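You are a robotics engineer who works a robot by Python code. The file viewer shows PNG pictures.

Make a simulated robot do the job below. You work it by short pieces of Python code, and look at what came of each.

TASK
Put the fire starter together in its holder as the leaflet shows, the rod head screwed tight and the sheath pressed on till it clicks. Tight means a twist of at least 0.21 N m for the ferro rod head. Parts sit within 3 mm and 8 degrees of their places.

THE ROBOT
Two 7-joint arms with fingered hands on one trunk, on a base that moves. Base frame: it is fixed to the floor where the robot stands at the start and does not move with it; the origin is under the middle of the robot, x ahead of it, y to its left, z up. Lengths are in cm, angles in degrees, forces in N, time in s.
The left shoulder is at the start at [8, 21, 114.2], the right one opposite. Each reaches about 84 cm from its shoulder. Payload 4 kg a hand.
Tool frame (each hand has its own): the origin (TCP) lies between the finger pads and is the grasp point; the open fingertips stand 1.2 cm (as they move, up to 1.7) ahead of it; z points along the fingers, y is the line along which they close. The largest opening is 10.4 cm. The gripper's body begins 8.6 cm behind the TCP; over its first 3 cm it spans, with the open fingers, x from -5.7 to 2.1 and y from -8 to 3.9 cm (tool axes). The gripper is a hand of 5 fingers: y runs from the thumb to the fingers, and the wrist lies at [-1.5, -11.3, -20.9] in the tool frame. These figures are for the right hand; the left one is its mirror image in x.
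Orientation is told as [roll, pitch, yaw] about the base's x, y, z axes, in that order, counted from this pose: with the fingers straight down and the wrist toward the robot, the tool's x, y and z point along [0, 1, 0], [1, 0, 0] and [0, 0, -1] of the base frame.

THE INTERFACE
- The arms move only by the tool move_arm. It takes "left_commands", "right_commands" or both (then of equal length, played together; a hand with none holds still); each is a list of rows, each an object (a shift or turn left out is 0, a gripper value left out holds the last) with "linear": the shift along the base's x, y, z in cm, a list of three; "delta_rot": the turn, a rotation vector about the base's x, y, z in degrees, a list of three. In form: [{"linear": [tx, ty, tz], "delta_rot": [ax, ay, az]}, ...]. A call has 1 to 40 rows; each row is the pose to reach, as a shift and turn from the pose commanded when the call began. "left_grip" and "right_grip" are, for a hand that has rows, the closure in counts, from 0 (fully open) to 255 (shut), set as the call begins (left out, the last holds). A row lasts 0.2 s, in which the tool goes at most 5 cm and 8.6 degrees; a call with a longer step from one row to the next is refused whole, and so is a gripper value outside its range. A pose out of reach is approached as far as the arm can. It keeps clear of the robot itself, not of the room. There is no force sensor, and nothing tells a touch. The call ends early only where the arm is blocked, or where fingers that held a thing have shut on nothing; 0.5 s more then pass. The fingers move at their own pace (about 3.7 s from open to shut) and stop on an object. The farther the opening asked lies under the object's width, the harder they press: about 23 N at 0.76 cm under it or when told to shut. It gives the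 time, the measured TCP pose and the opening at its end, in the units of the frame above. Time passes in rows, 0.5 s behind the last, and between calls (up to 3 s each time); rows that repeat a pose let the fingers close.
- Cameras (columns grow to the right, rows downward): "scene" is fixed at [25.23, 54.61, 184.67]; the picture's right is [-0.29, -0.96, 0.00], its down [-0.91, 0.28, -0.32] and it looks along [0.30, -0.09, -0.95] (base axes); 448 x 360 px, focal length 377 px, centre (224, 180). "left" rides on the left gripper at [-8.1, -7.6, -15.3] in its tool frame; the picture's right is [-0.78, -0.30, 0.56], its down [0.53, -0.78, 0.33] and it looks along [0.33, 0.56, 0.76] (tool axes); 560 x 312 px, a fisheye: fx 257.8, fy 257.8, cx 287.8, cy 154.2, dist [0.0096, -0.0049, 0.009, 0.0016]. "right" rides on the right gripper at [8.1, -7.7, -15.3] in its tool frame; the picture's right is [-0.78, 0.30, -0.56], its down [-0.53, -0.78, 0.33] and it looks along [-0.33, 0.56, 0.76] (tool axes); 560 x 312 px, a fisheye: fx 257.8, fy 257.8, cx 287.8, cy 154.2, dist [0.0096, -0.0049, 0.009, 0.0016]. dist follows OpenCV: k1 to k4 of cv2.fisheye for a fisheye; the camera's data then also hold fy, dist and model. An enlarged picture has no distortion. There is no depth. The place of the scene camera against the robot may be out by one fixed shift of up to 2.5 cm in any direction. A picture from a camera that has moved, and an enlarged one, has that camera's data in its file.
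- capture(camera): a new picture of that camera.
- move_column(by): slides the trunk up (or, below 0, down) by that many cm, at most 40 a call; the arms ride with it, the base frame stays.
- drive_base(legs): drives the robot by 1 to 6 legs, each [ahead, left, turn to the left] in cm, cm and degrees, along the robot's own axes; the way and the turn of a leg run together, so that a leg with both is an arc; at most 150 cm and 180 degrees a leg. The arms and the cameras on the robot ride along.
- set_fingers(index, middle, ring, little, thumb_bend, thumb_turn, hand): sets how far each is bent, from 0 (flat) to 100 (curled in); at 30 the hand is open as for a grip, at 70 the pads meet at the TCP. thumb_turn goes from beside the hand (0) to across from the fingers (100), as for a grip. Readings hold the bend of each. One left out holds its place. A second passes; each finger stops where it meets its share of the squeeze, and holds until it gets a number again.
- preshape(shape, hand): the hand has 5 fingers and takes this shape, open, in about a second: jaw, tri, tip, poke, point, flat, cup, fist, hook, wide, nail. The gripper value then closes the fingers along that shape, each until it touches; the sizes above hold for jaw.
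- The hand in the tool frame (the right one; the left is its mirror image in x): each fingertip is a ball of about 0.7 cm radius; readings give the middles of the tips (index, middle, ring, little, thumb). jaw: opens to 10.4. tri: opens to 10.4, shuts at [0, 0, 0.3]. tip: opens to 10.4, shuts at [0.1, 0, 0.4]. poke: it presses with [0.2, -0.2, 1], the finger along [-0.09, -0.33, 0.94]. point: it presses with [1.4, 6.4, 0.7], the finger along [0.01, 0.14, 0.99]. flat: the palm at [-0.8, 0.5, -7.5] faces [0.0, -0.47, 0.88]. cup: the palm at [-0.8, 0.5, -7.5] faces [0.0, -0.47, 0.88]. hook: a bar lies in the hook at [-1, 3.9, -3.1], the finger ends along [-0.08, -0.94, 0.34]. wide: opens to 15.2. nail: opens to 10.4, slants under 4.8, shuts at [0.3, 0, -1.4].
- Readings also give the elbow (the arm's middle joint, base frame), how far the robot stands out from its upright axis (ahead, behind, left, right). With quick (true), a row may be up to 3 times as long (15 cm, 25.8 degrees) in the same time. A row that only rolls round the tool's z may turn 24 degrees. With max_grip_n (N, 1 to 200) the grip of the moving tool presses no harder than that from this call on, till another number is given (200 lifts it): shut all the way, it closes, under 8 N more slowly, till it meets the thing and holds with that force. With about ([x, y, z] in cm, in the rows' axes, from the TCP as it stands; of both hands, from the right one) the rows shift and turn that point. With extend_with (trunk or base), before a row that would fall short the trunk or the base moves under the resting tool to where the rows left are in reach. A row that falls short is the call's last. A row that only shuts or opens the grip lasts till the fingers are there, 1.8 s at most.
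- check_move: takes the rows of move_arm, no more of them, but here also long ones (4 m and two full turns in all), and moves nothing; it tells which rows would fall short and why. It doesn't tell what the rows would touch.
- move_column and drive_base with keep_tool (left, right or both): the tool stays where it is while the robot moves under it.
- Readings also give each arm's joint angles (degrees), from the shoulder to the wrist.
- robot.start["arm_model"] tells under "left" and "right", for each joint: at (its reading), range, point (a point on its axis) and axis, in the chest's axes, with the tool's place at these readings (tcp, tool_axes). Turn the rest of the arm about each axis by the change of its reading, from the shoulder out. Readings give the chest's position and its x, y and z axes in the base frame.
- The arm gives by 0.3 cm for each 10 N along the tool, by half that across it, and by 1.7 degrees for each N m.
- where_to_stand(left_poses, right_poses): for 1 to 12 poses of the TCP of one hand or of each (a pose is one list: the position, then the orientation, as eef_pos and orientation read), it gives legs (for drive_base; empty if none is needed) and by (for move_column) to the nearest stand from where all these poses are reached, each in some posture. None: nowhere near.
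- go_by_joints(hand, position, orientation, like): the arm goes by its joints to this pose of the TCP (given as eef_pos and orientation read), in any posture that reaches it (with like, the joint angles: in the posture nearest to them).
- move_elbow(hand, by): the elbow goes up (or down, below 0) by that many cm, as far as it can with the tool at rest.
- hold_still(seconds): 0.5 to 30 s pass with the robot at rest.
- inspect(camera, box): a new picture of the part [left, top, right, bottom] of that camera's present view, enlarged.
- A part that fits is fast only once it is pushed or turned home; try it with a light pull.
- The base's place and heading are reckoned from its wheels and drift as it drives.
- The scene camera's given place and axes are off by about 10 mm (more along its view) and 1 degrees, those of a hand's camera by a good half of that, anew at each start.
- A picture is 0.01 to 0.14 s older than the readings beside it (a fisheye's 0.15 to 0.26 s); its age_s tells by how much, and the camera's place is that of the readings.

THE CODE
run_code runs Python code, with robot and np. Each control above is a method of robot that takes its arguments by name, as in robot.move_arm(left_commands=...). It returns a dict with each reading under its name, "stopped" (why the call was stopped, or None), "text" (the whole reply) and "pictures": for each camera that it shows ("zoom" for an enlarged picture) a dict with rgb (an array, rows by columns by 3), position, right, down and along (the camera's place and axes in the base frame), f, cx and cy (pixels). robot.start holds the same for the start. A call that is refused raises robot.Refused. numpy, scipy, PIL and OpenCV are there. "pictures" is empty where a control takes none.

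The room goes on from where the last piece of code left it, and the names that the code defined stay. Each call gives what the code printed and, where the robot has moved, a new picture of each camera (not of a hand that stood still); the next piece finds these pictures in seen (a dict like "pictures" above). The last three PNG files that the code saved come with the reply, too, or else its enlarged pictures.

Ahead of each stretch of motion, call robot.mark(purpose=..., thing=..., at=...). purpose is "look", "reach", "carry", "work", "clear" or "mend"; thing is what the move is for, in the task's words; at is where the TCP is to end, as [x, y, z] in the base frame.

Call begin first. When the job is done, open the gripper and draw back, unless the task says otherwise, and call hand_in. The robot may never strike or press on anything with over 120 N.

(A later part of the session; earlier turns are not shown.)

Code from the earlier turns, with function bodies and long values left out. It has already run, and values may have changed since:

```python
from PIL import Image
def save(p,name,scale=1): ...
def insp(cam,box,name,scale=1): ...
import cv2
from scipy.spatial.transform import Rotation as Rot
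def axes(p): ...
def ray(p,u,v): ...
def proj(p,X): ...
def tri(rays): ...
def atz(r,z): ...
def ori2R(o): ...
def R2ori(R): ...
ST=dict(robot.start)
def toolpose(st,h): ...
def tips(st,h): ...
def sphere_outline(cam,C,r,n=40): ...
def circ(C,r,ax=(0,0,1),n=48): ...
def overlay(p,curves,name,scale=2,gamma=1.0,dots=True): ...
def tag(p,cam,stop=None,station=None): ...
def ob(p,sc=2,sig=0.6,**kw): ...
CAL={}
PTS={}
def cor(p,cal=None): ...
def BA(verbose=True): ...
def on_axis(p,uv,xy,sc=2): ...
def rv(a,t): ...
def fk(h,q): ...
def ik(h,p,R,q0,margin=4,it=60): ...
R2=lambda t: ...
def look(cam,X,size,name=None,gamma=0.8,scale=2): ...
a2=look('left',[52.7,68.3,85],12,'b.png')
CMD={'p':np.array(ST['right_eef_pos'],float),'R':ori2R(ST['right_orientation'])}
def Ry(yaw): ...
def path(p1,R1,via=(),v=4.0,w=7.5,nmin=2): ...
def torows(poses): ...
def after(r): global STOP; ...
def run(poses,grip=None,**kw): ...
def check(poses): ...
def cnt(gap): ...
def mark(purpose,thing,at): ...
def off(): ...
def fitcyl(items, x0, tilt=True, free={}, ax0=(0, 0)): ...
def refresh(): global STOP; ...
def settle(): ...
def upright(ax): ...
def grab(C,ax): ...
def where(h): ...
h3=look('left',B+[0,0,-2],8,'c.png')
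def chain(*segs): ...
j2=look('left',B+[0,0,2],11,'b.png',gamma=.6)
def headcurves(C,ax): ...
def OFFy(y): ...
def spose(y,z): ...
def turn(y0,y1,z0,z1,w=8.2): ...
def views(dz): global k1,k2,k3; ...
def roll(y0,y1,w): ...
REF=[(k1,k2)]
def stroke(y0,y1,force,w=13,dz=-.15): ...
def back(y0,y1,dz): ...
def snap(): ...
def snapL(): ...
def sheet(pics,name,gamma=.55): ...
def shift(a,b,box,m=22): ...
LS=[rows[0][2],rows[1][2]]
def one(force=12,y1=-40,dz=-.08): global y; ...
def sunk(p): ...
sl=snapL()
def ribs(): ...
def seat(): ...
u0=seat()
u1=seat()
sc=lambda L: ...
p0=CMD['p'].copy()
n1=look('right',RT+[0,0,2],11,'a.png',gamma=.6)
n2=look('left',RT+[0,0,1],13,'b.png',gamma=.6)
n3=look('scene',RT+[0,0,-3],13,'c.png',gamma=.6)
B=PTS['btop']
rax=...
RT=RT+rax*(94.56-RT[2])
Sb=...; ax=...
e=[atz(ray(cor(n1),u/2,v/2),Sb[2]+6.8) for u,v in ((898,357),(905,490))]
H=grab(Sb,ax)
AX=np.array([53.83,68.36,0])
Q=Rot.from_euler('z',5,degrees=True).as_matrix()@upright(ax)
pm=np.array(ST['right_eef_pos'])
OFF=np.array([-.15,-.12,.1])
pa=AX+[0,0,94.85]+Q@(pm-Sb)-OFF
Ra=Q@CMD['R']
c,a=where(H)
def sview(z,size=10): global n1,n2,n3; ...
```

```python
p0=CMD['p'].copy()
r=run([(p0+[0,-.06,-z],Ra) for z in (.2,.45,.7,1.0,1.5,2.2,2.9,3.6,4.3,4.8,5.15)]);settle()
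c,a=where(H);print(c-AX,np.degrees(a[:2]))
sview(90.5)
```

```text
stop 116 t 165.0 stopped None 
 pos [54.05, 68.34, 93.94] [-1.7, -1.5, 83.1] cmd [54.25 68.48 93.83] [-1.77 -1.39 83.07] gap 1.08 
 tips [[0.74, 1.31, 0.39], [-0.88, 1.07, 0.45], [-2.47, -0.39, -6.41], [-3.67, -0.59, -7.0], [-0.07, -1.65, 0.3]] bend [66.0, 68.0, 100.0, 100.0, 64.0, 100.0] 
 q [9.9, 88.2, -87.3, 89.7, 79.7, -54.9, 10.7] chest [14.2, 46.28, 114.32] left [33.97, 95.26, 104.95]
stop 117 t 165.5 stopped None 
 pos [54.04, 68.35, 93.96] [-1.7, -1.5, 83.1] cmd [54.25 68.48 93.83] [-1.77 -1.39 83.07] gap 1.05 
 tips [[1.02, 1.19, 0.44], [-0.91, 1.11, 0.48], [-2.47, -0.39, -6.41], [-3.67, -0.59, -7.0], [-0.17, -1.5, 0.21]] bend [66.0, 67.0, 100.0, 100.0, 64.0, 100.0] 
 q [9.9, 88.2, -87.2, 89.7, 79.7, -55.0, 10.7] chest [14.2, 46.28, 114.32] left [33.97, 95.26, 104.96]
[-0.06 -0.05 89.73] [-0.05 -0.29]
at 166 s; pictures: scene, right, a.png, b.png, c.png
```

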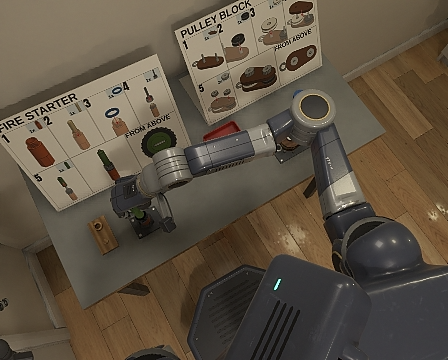

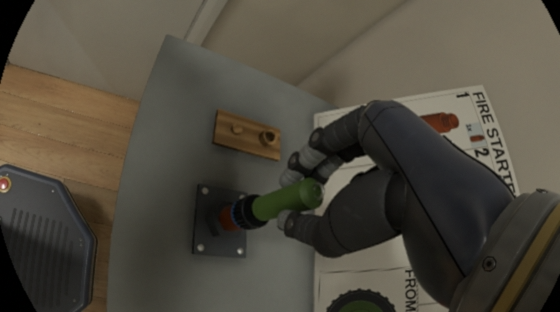

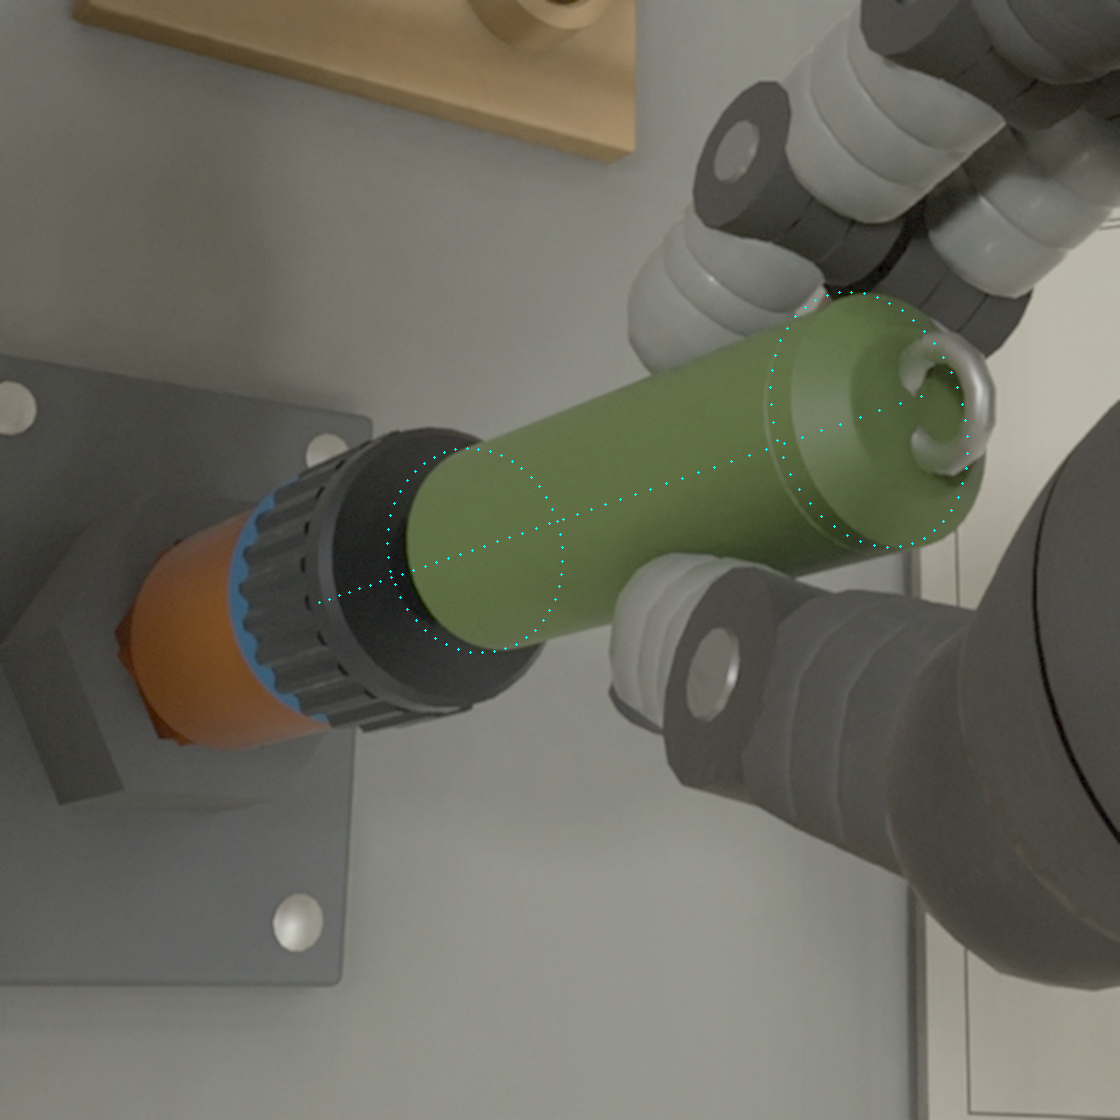

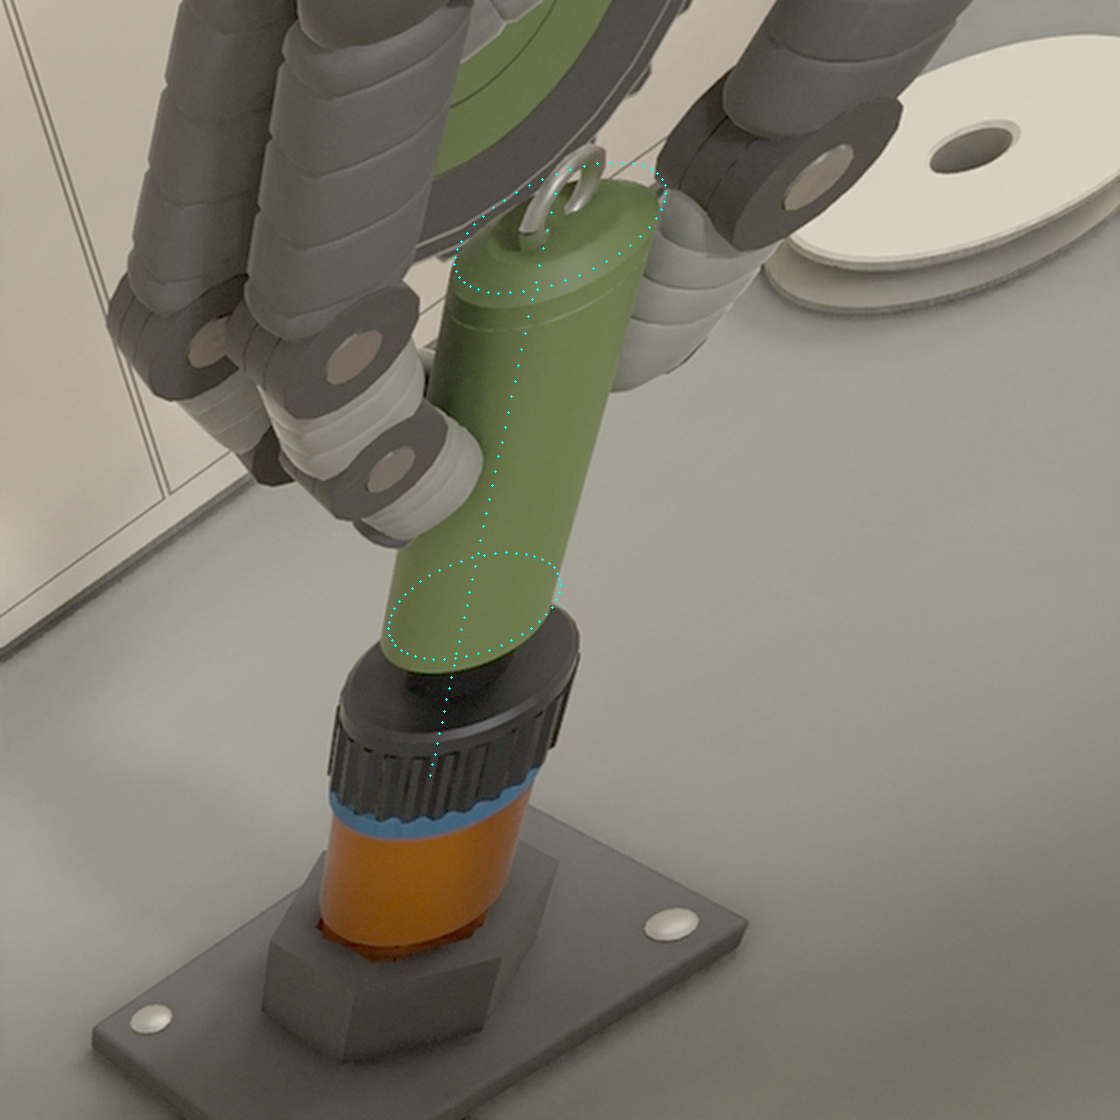

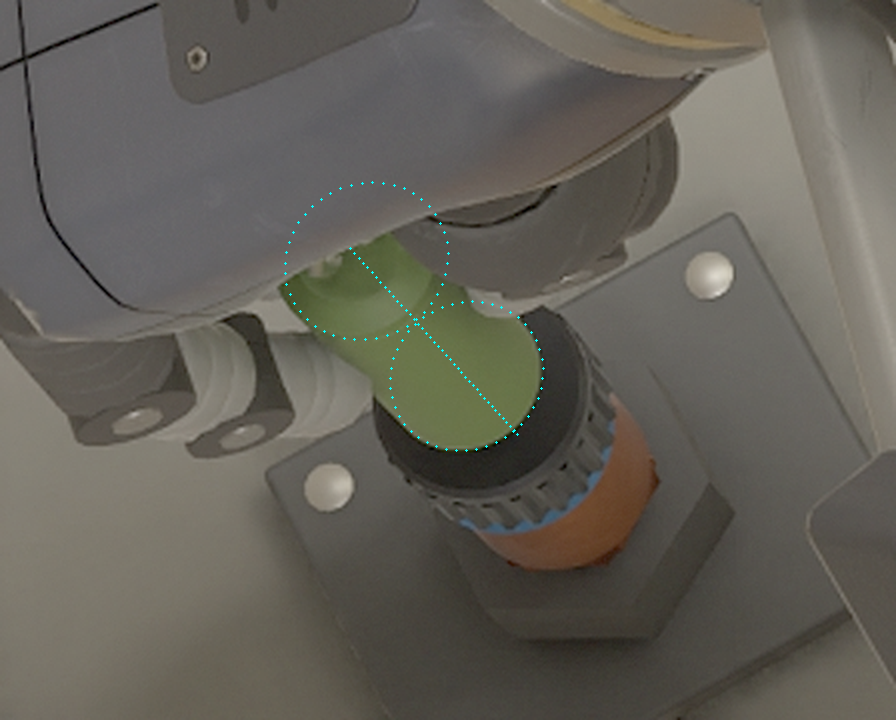

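```python
def lows(p):
    a=cv2.GaussianBlur(np.asarray(p['rgb']).astype(np.float32),(0,0),1.0)+2
    g=(a[...,1]>1.12*a[...,0])&(a[...,1]>1.9*a[...,2])&(a[...,1]>25);b=(a[...,2]>1.6*a[...,0])&(a[...,2]>30)
    s=(a.mean(2)>110);s[:440]=0;s[:,:400]=0;s[495:]=0;s[:,475:]=0
    def lo(m,x0,x1):
        return float(np.mean([np.nonzero(m[:,x])[0].max() for x in range(x0,x1) if m[:,x].any()]))
    return lo(g[:330],190,235),lo(b,170,215),lo(s,430,450)
l0=lows(u0);cl=cor(u0);pc=(proj(cl,AX+[0,0,88.5])-proj(cl,AX+[0,0,89.5]))[1]
def state(p):
    l=lows(p);return round(((l[1]-l[0])-(l0[1]-l0[0]))/pc,3),round(((l[2]-l[1])-(l0[2]-l0[1]))/pc,3)
print(l0,pc,state(u1),state(seat()))
import io,contextlib
TR=[]
def step(dz,**kw):
    with contextlib.redirect_stdout(io.StringIO()):
        r=run([(CMD['p']+[0,0,dz],CMD['R'])]*2,**kw)
    p=seat();s=state(p);TR.append((CMD['p'][2],r['right_eef_pos'],s,p))
    print('cmd',round(CMD['p'][2],2),'pos',r['right_eef_pos'],'lag',round(r['right_eef_pos'][2]-CMD['p'][2],2),'sheath over flush, body lift',s,[r['right_fingertips'][i] for i in (0,1,4)],r['stopped'])
    return s
mark('work','sheath',CMD['p']-[0,0,1.1])
step(-.3,grip=255,max_grip_n=12)
for i in range(3): step(-.25)
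sheet([[t[3] for t in TR[-3:]]],'a.png')
```

```text
(263.4888888888889, 382.77777777777777, 477.85) 46.273737201215226 (np.float64(0.462), np.float64(-0.016)) (np.float64(0.837), np.float64(0.01))
cmd 93.53 pos [54.02, 68.38, 93.58] lag 0.05 sheath over flush, body lift (np.float64(0.39), np.float64(0.03)) [[0.79, 1.22, 0.37], [-0.95, 0.91, 0.42], [-0.11, -1.56, 0.35]] None
cmd 93.28 pos [54.03, 68.51, 93.27] lag -0.01 sheath over flush, body lift (np.float64(0.146), np.float64(0.006)) [[0.79, 1.22, 0.37], [-0.95, 0.91, 0.42], [-0.11, -1.56, 0.35]] None
cmd 93.03 pos [54.06, 68.57, 93.13] lag 0.1 sheath over flush, body lift (np.float64(0.126), np.float64(-0.008)) [[0.79, 1.22, 0.37], [-0.95, 0.91, 0.42], [-0.11, -1.56, 0.35]] None
cmd 92.78 pos [54.04, 68.45, 93.04] lag 0.26 sheath over flush, body lift (np.float64(0.065), np.float64(-0.013)) [[0.79, 1.22, 0.37], [-0.95, 0.91, 0.42], [-0.11, -1.56, 0.35]] None
at 168 s; pictures: scene, right, a.png
```

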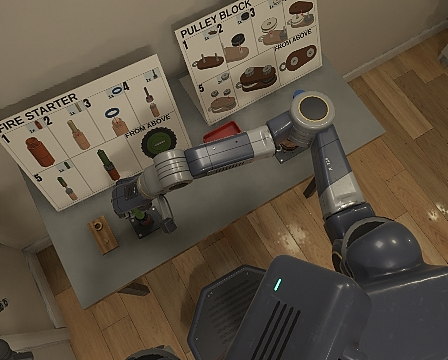

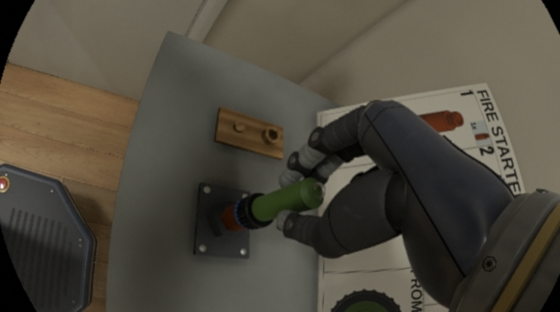

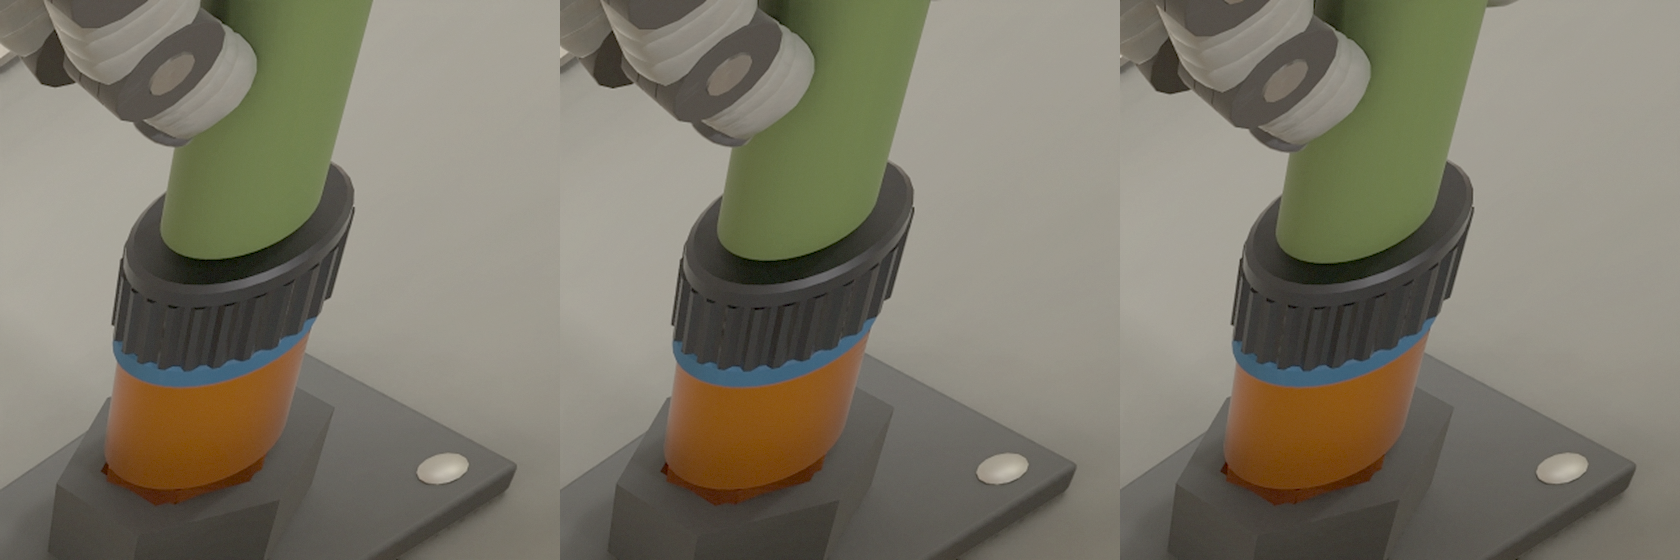

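```python
for i in range(3): step(-.25)
sheet([[t[3] for t in TR[-3:]]],'a.png')
```

```text
cmd 92.53 pos [54.01, 68.45, 93.0] lag 0.47 sheath over flush, body lift (np.float64(-0.005), np.float64(0.006)) [[0.79, 1.22, 0.37], [-0.95, 0.91, 0.42], [-0.11, -1.56, 0.35]] None
cmd 92.28 pos [54.05, 68.51, 92.91] lag 0.63 sheath over flush, body lift (np.float64(-0.009), np.float64(0.026)) [[0.79, 1.22, 0.37], [-0.95, 0.91, 0.42], [-0.11, -1.56, 0.35]] None
cmd 92.03 pos [54.07, 68.48, 92.95] lag 0.92 sheath over flush, body lift (np.float64(-0.016), np.float64(0.021)) [[0.92, 1.16, 0.31], [-0.95, 0.91, 0.42], [-0.11, -1.56, 0.35]] None
at 170 s; pictures: scene, a.png
```

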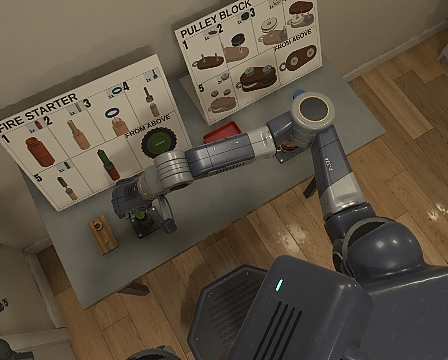

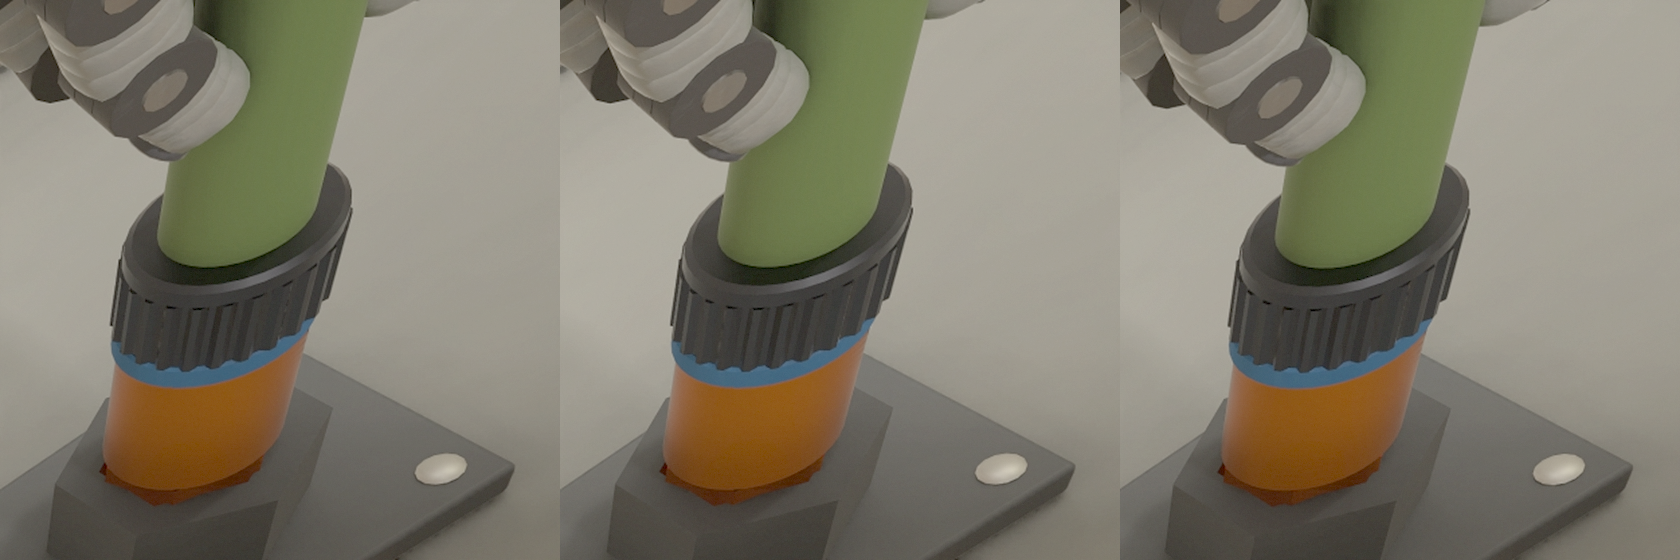

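```python
mark('work','sheath',CMD['p']+[0,0,1.15])
with contextlib.redirect_stdout(io.StringIO()): run([(CMD['p']+[0,0,z],CMD['R']) for z in (.3,.55,.75,.85)])
print(ST['right_eef_pos'],CMD['p'],state(seat()))
step(.15);step(.13)
sheet([[t[3] for t in TR[-3:]]],'a.png')
```

```text
[54.01, 68.42, 93.15] [54.25 68.48 92.88] (np.float64(-0.004), np.float64(-0.02))
cmd 93.03 pos [54.03, 68.4, 93.19] lag 0.16 sheath over flush, body lift (np.float64(-0.005), np.float64(0.033)) [[0.93, 1.21, 0.43], [-0.72, 0.95, 0.42], [-0.07, -1.64, 0.29]] None
cmd 93.16 pos [54.11, 68.42, 93.12] lag -0.04 sheath over flush, body lift (np.float64(-0.004), np.float64(0.017)) [[0.93, 1.21, 0.43], [-0.72, 0.95, 0.42], [-0.07, -1.64, 0.29]] None
at 172 s; pictures: scene, a.png
```

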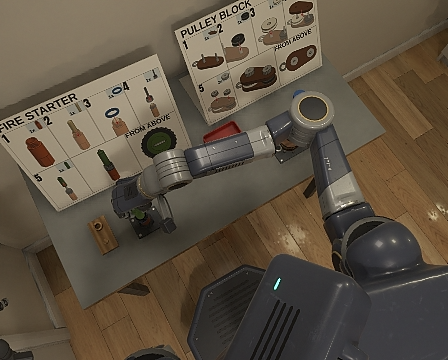

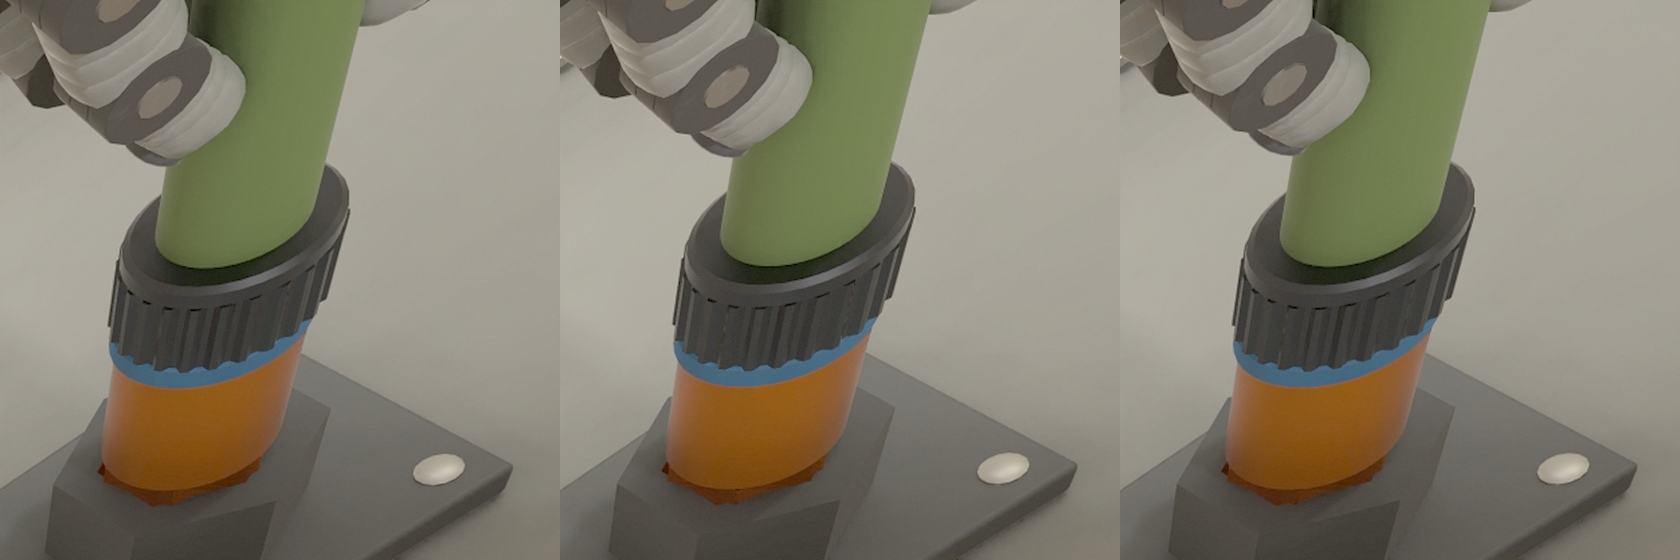

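```python
step(.13)
sheet([[t[3] for t in TR[-2:]]],'a.png')
```

```text
cmd 93.29 pos [54.15, 68.44, 93.16] lag -0.13 sheath over flush, body lift (np.float64(-0.001), np.float64(-0.007)) [[0.93, 1.21, 0.43], [-0.72, 0.95, 0.42], [-0.07, -1.64, 0.29]] None
at 173 s; pictures: scene, a.png
```

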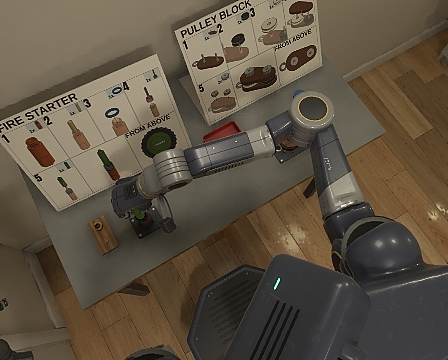

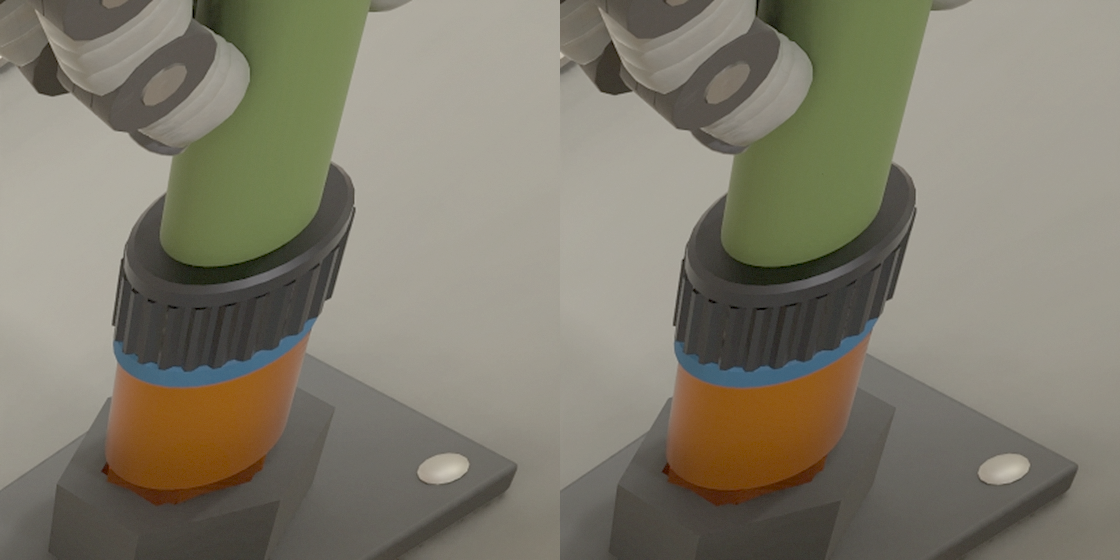

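```python
p0=CMD['p']-[0,0,.25];p1=np.array([50,52,105.])
mark('clear','sheath',p1)
r=run([(p0,CMD['R'])]*6,grip=cnt(5.0))
print(state(seat()))
ps=chain(lambda:[(p0+[0,0,z],CMD['R']) for z in (1,3)],lambda:path(p1,Ry(60),via=[p0+[0,0,11],p0+[0,-3,12]],v=4))
r=run(ps,grip=0);settle()
v1=look('left',AX+[0,0,88.5],17,'a.png',gamma=.6)
v2=look('scene',AX+[0,0,87],14,'b.png',gamma=.7)
v3=insp('scene',[60,50,390,315],'c.png',2)
print(state(seat()))
```

```text
stop 130 t 174.2 stopped None 
 pos [54.14, 68.5, 93.13] [-1.7, -1.5, 83.0] cmd [54.25 68.48 93.04] [-1.77 -1.39 83.07] gap 4.99 
 tips [[0.91, 3.11, 0.33], [-0.85, 3.2, 0.39], [-2.53, -0.74, -5.59], [-3.61, -0.8, -6.17], [-0.06, -3.29, 0.26]] bend [51.0, 51.0, 96.0, 96.0, 51.0, 100.0] 
 q [9.7, 86.7, -87.5, 89.3, 78.4, -54.7, 10.5] chest [14.15, 46.21, 114.28] left [33.97, 95.26, 104.95]
(np.float64(0.0), np.float64(-0.009))
stop 131 t 176.7 stopped None 
 pos [49.79, 51.99, 105.09] [0.3, -0.1, 59.8] cmd [ 50.  52. 105.] [ 0.  0. 60.] gap 9.73 
 tips [[0.93, 5.85, 0.29], [-0.81, 5.91, 0.4], [-2.53, -0.74, -5.59], [-3.61, -0.8, -6.17], [0.01, -5.94, 0.05]] bend [30.0, 30.0, 95.0, 96.0, 34.0, 97.0] 
 q [39.0, 103.6, -66.8, 120.2, 90.7, -73.1, 40.0] chest [14.12, 46.19, 114.27] left [33.98, 95.23, 104.96]
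stop 132 t 177.3 stopped None 
 pos [49.84, 51.99, 105.12] [0.1, 0.0, 60.0] cmd [ 50.  52. 105.] [ 0.  0. 60.] gap 9.73 
 tips [[0.93, 5.85, 0.29], [-0.81, 5.91, 0.4], [-2.53, -0.74, -5.59], [-3.61, -0.8, -6.17], [0.01, -5.94, 0.05]] bend [30.0, 30.0, 95.0, 96.0, 34.0, 97.0] 
 q [39.0, 103.7, -66.8, 120.0, 90.7, -73.2, 39.8] chest [14.12, 46.2, 114.27] left [33.97, 95.24, 104.96]
(np.float64(0.0), np.float64(0.058))
at 179 s; pictures: scene, right, a.png, b.png, c.png
```

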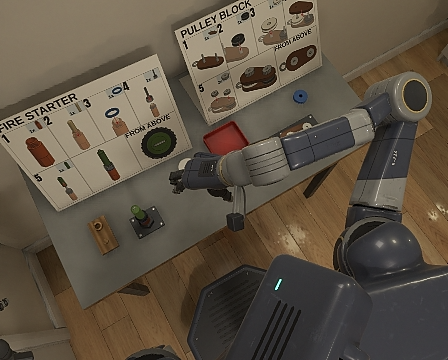

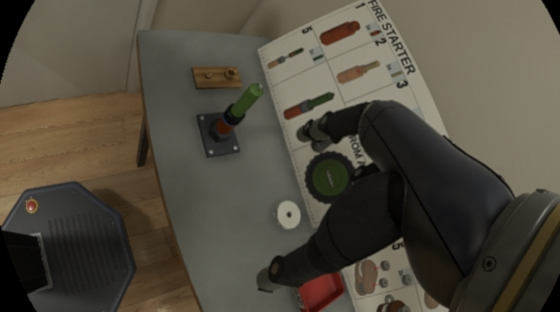

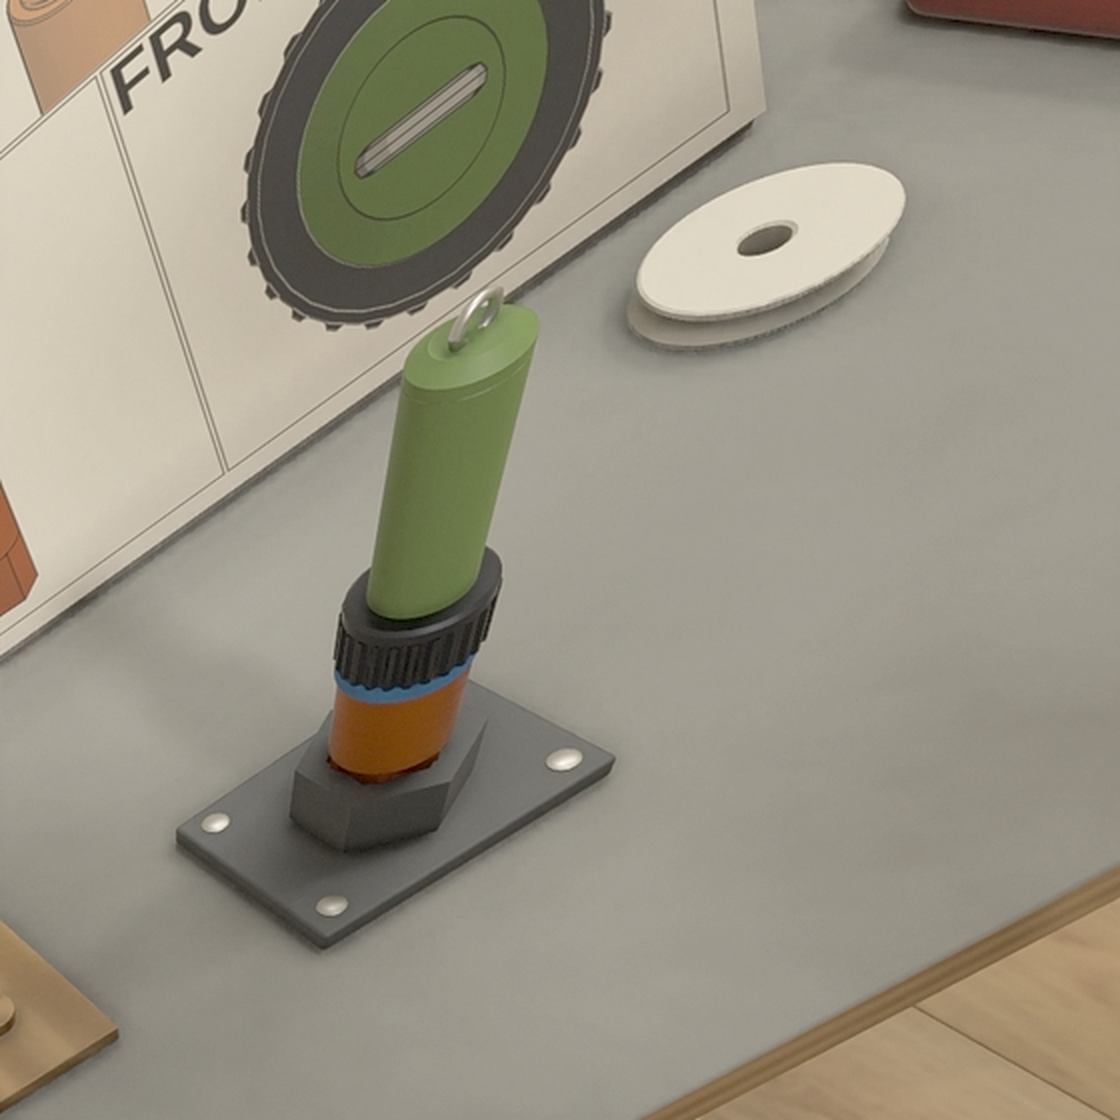

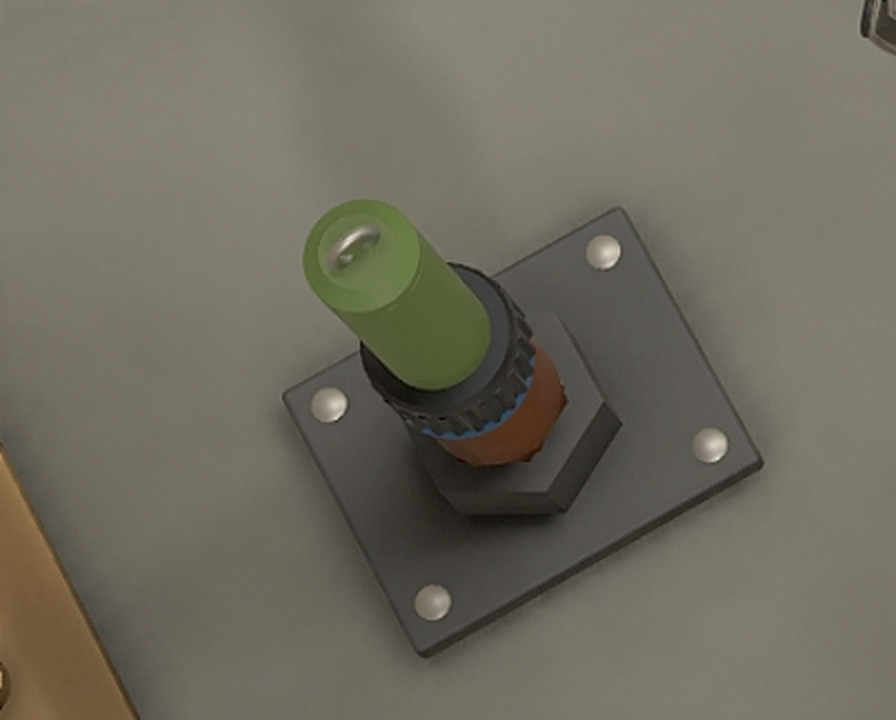

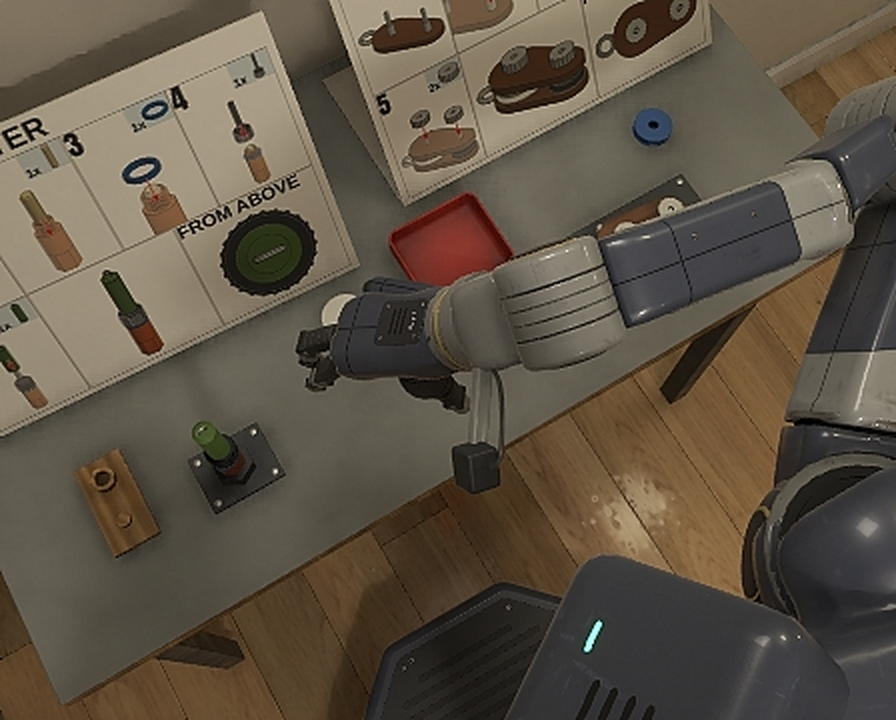

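```python
w1=look('left',AX+[0,0,83],5,'a.png',gamma=.5)
w2=look('right',AX+[0,0,83],5,'b.png',gamma=.5)
x0,y0=(proj(cor(h3),AX+[0,0,83])-[140,140]).astype(int)
Image.fromarray((255*(np.asarray(h3['rgb'])[y0:y0+280,x0:x0+280]/255.)**.5).astype(np.uint8)).resize((1120,1120),Image.LANCZOS).save('c.png')
print(tri([ray(cor(v1),472/2,347/2),ray(cor(v2),362/2,255/2)]))
e=[atz(ray(cor(v2),u/2,v/2),95.5) for u,v in ((327,262),(378,228))];print(np.degrees(np.arctan2(*(e[0]-e[1])[1::-1])))
```

```text
(array([53.81, 68.4 , 95.14]), [0.06, 0.06])
108.75492493478392
at 182 s; pictures: a.png, b.png, c.png
```

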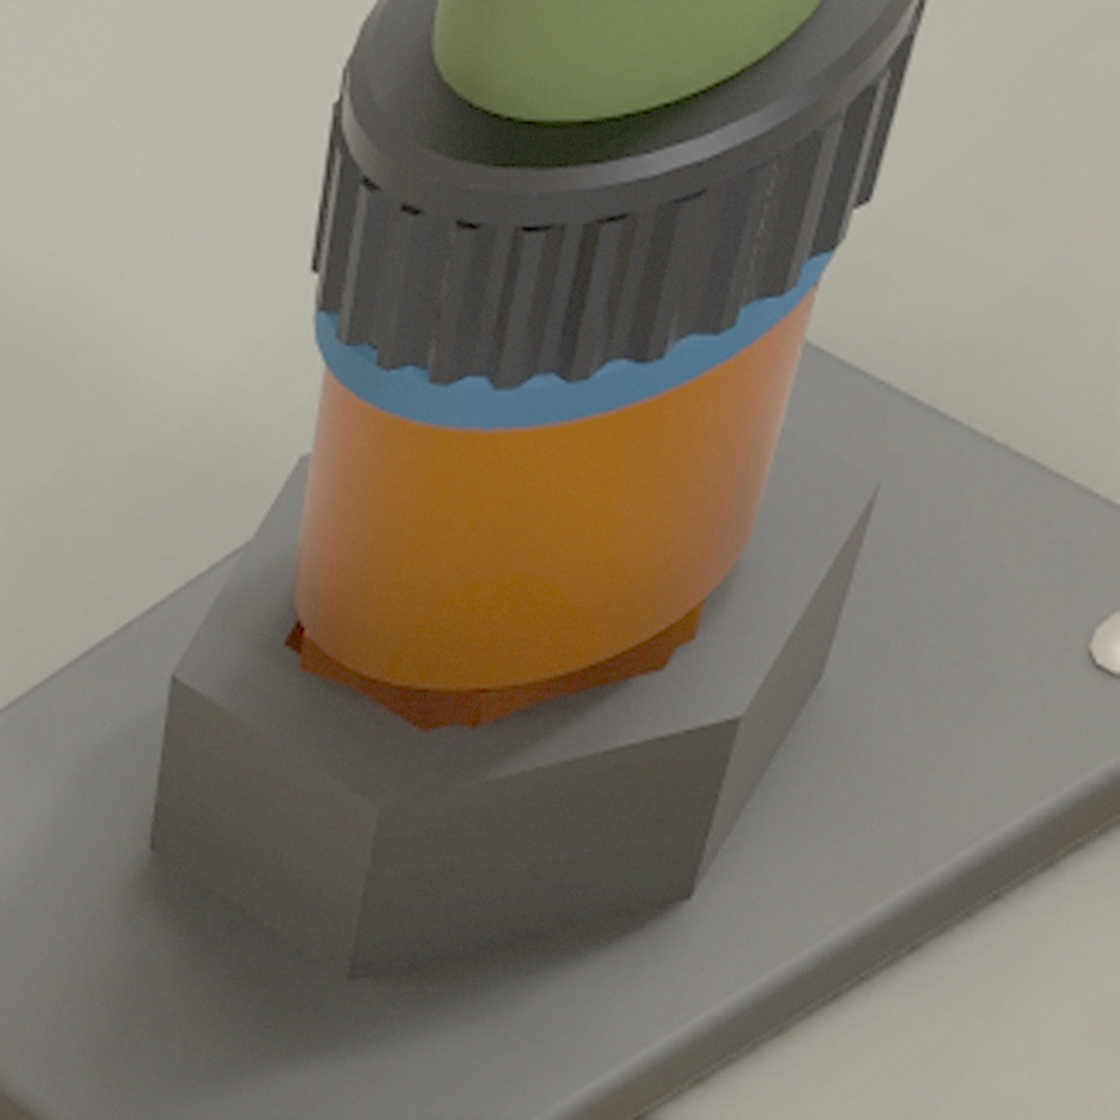

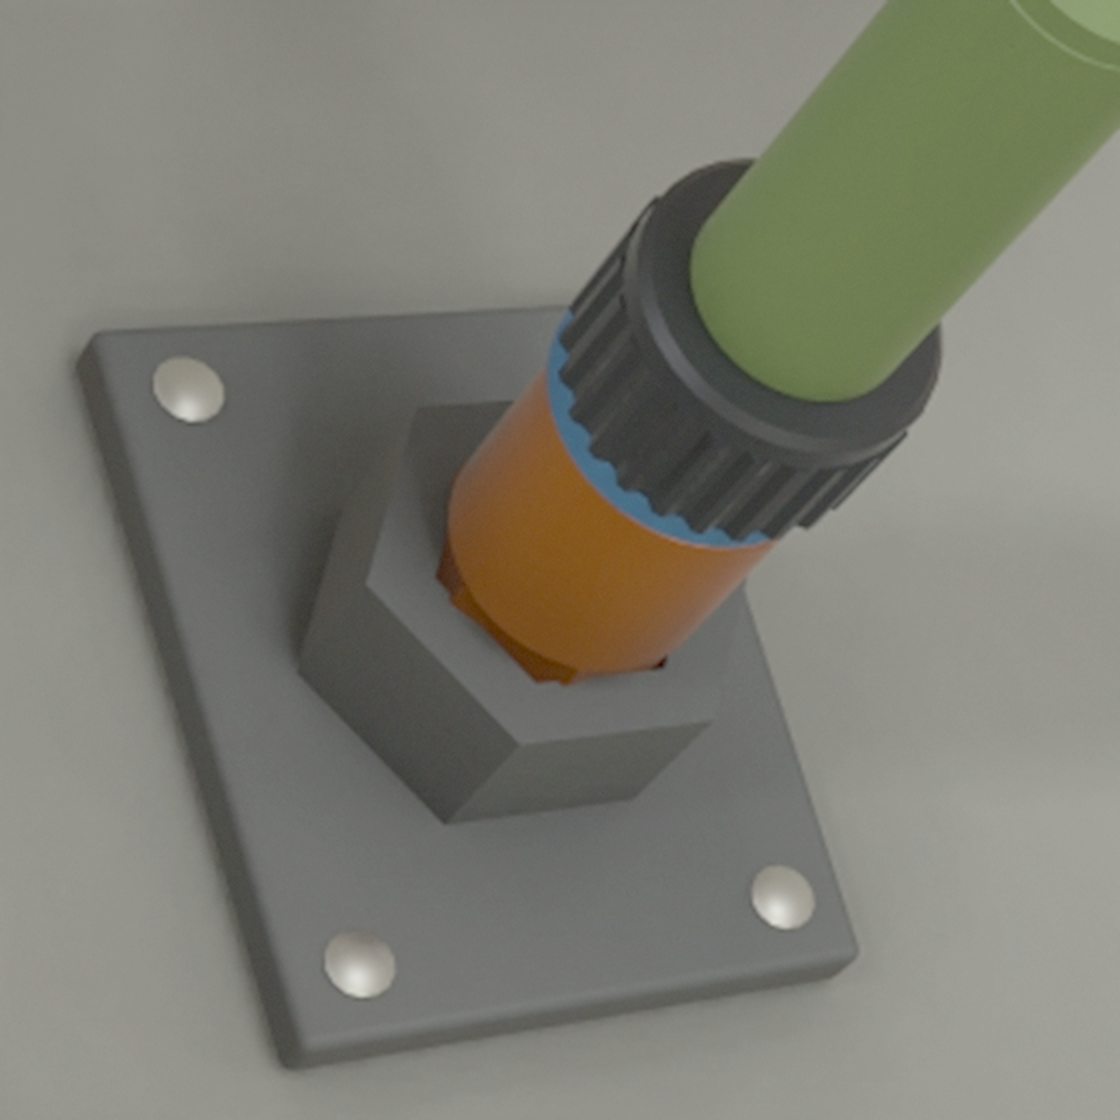

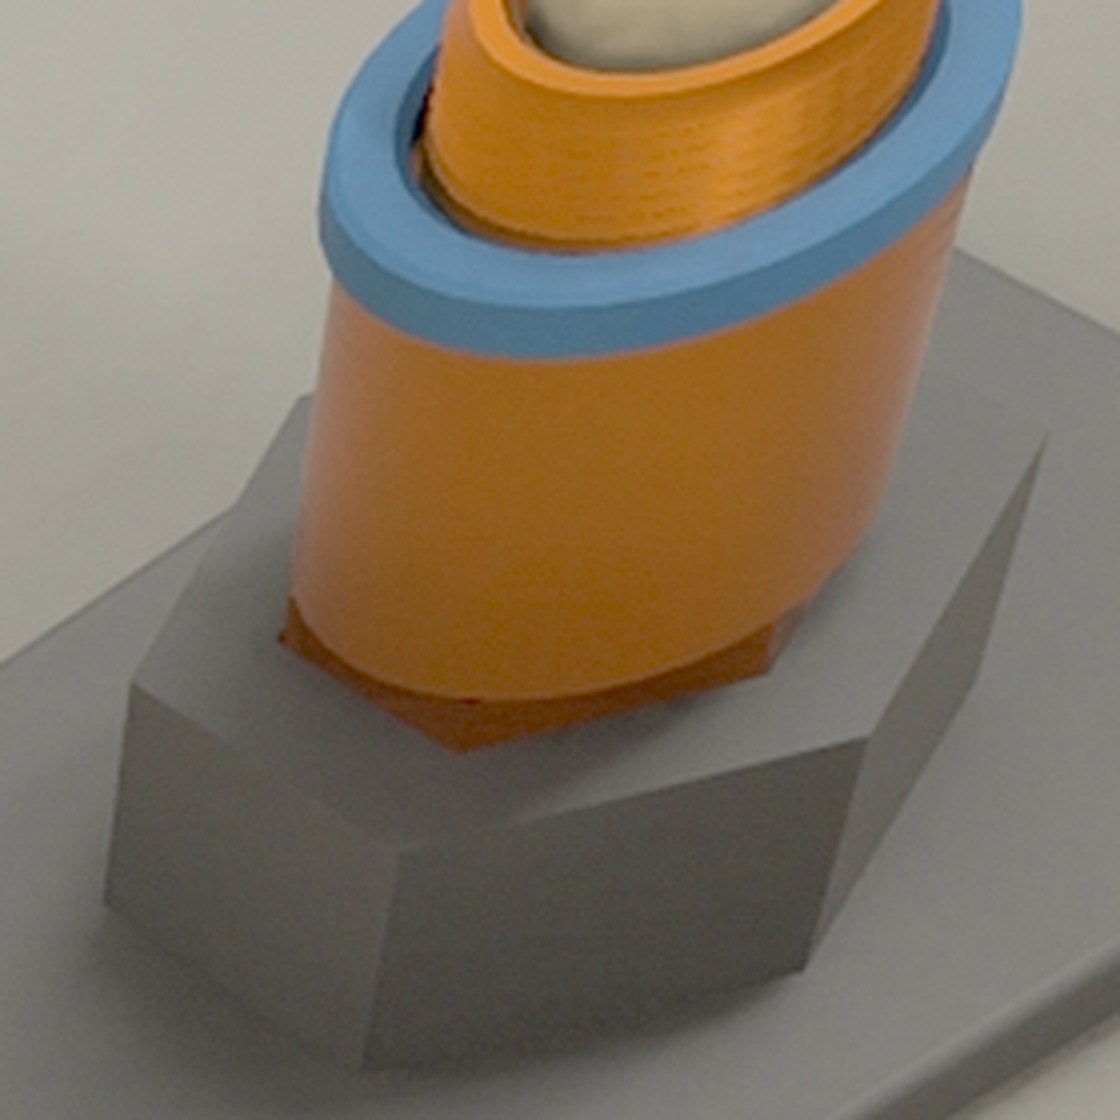

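```python
X,e_=tri([ray(cor(w1),739/2,716/2),ray(cor(w2),417/2,409/2)]);print(X,e_)
zt=X[2]
def az(p,uv,sc=2):
    Y=atz(ray(cor(p),uv[0]/sc,uv[1]/sc),zt);d=Y[:2]-np.array([53.81,68.33]);return round(float(np.degrees(np.arctan2(d[1],d[0]))),1),round(float(np.hypot(*d)),2)
print('left outer',[az(w1,u) for u in ((174,677),(379,803),(739,716))])
print('left socket',[az(w1,u) for u in ((284,644),(427,731),(663,668))])
print('left body',[az(w1,u) for u in ((301,668),(474,728),(697,640))])
print('right socket',[az(w2,u) for u in ((435,576),(537,683),(667,667))])
print('right body',[az(w2,u) for u in ((451,602),(569,685))])
def crop(p,cam):
    q=cor(tag(dict(p),cam,stop=-1));g=np.linspace(-2.2,2.2,440)
    P=np.array([[53.81-b,68.33-a,zt] for b in g for a in g]);uv=proj(q,P).reshape(440,440,2).astype(np.float32)-.5
    return {'rgb':cv2.remap(np.asarray(p['rgb']).astype(np.uint8),uv[...,0],uv[...,1],cv2.INTER_CUBIC)}
sheet([[crop(p,'left') for p in (a2,h3,j2,REF[0][1])],[crop(p,'left') for p in (LS[0],LS[-1],sl,w1)]],'a.png')
```

```text
[51.29 68.69 84.69] [0.48, 0.48]
left outer [(101.2, 2.83), (137.3, 3.36), (173.7, 3.1)]
left socket [(108.6, 2.23), (138.9, 2.71), (168.6, 2.45)]
left body [(115.1, 2.35), (144.7, 2.69), (174.3, 2.31)]
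right socket [(-149.0, 2.27), (-114.8, 2.39), (-79.6, 1.87)]
right body [(-141.7, 2.29), (-107.6, 2.25)]
at 182 s; pictures: a.png
```

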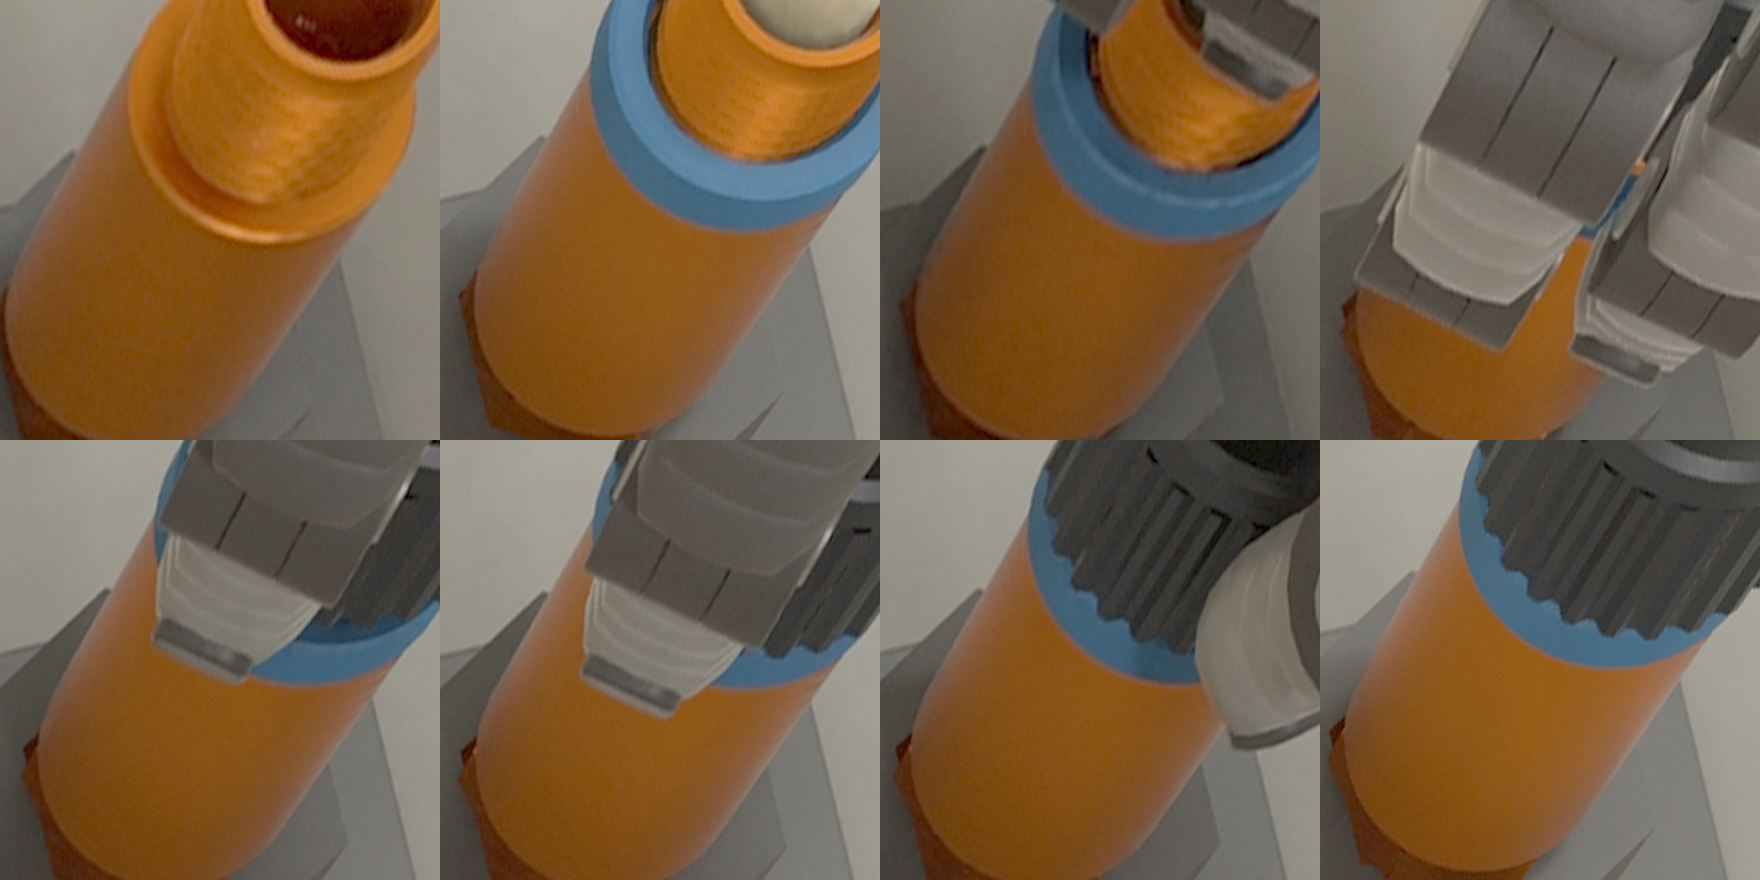

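```python
X,e_=tri([ray(cor(w1),739/2,716/2),ray(cor(w2),367/2,581/2)]);print(X,e_)
zt=X[2]
print('left outer',[az(w1,u) for u in ((174,677),(379,803),(739,716))])
print('left socket',[az(w1,u) for u in ((284,644),(427,731),(663,668))])
print('left body',[az(w1,u) for u in ((301,668),(474,728),(697,640))])
print('right socket',[az(w2,u) for u in ((435,576),(537,683),(667,667))])
print('right body',[az(w2,u) for u in ((451,602),(569,685))])
sheet([[crop(p,'left') for p in (a2,h3,j2,REF[0][1])],[crop(p,'left') for p in (LS[0],LS[-1],sl,w1)]],'a.png')
```

```text
[51.83 67.89 82.97] [0.02, 0.02]
left outer [(71.8, 2.21), (129.7, 2.06), (-167.3, 2.01)]
left socket [(69.8, 1.51), (129.2, 1.38), (-166.9, 1.29)]
left body [(81.0, 1.44), (141.2, 1.32), (-153.9, 1.27)]
right socket [(-166.9, 1.34), (-103.1, 1.39), (-42.7, 1.48)]
right body [(-153.8, 1.29), (-89.2, 1.33)]
at 182 s; pictures: a.png
```

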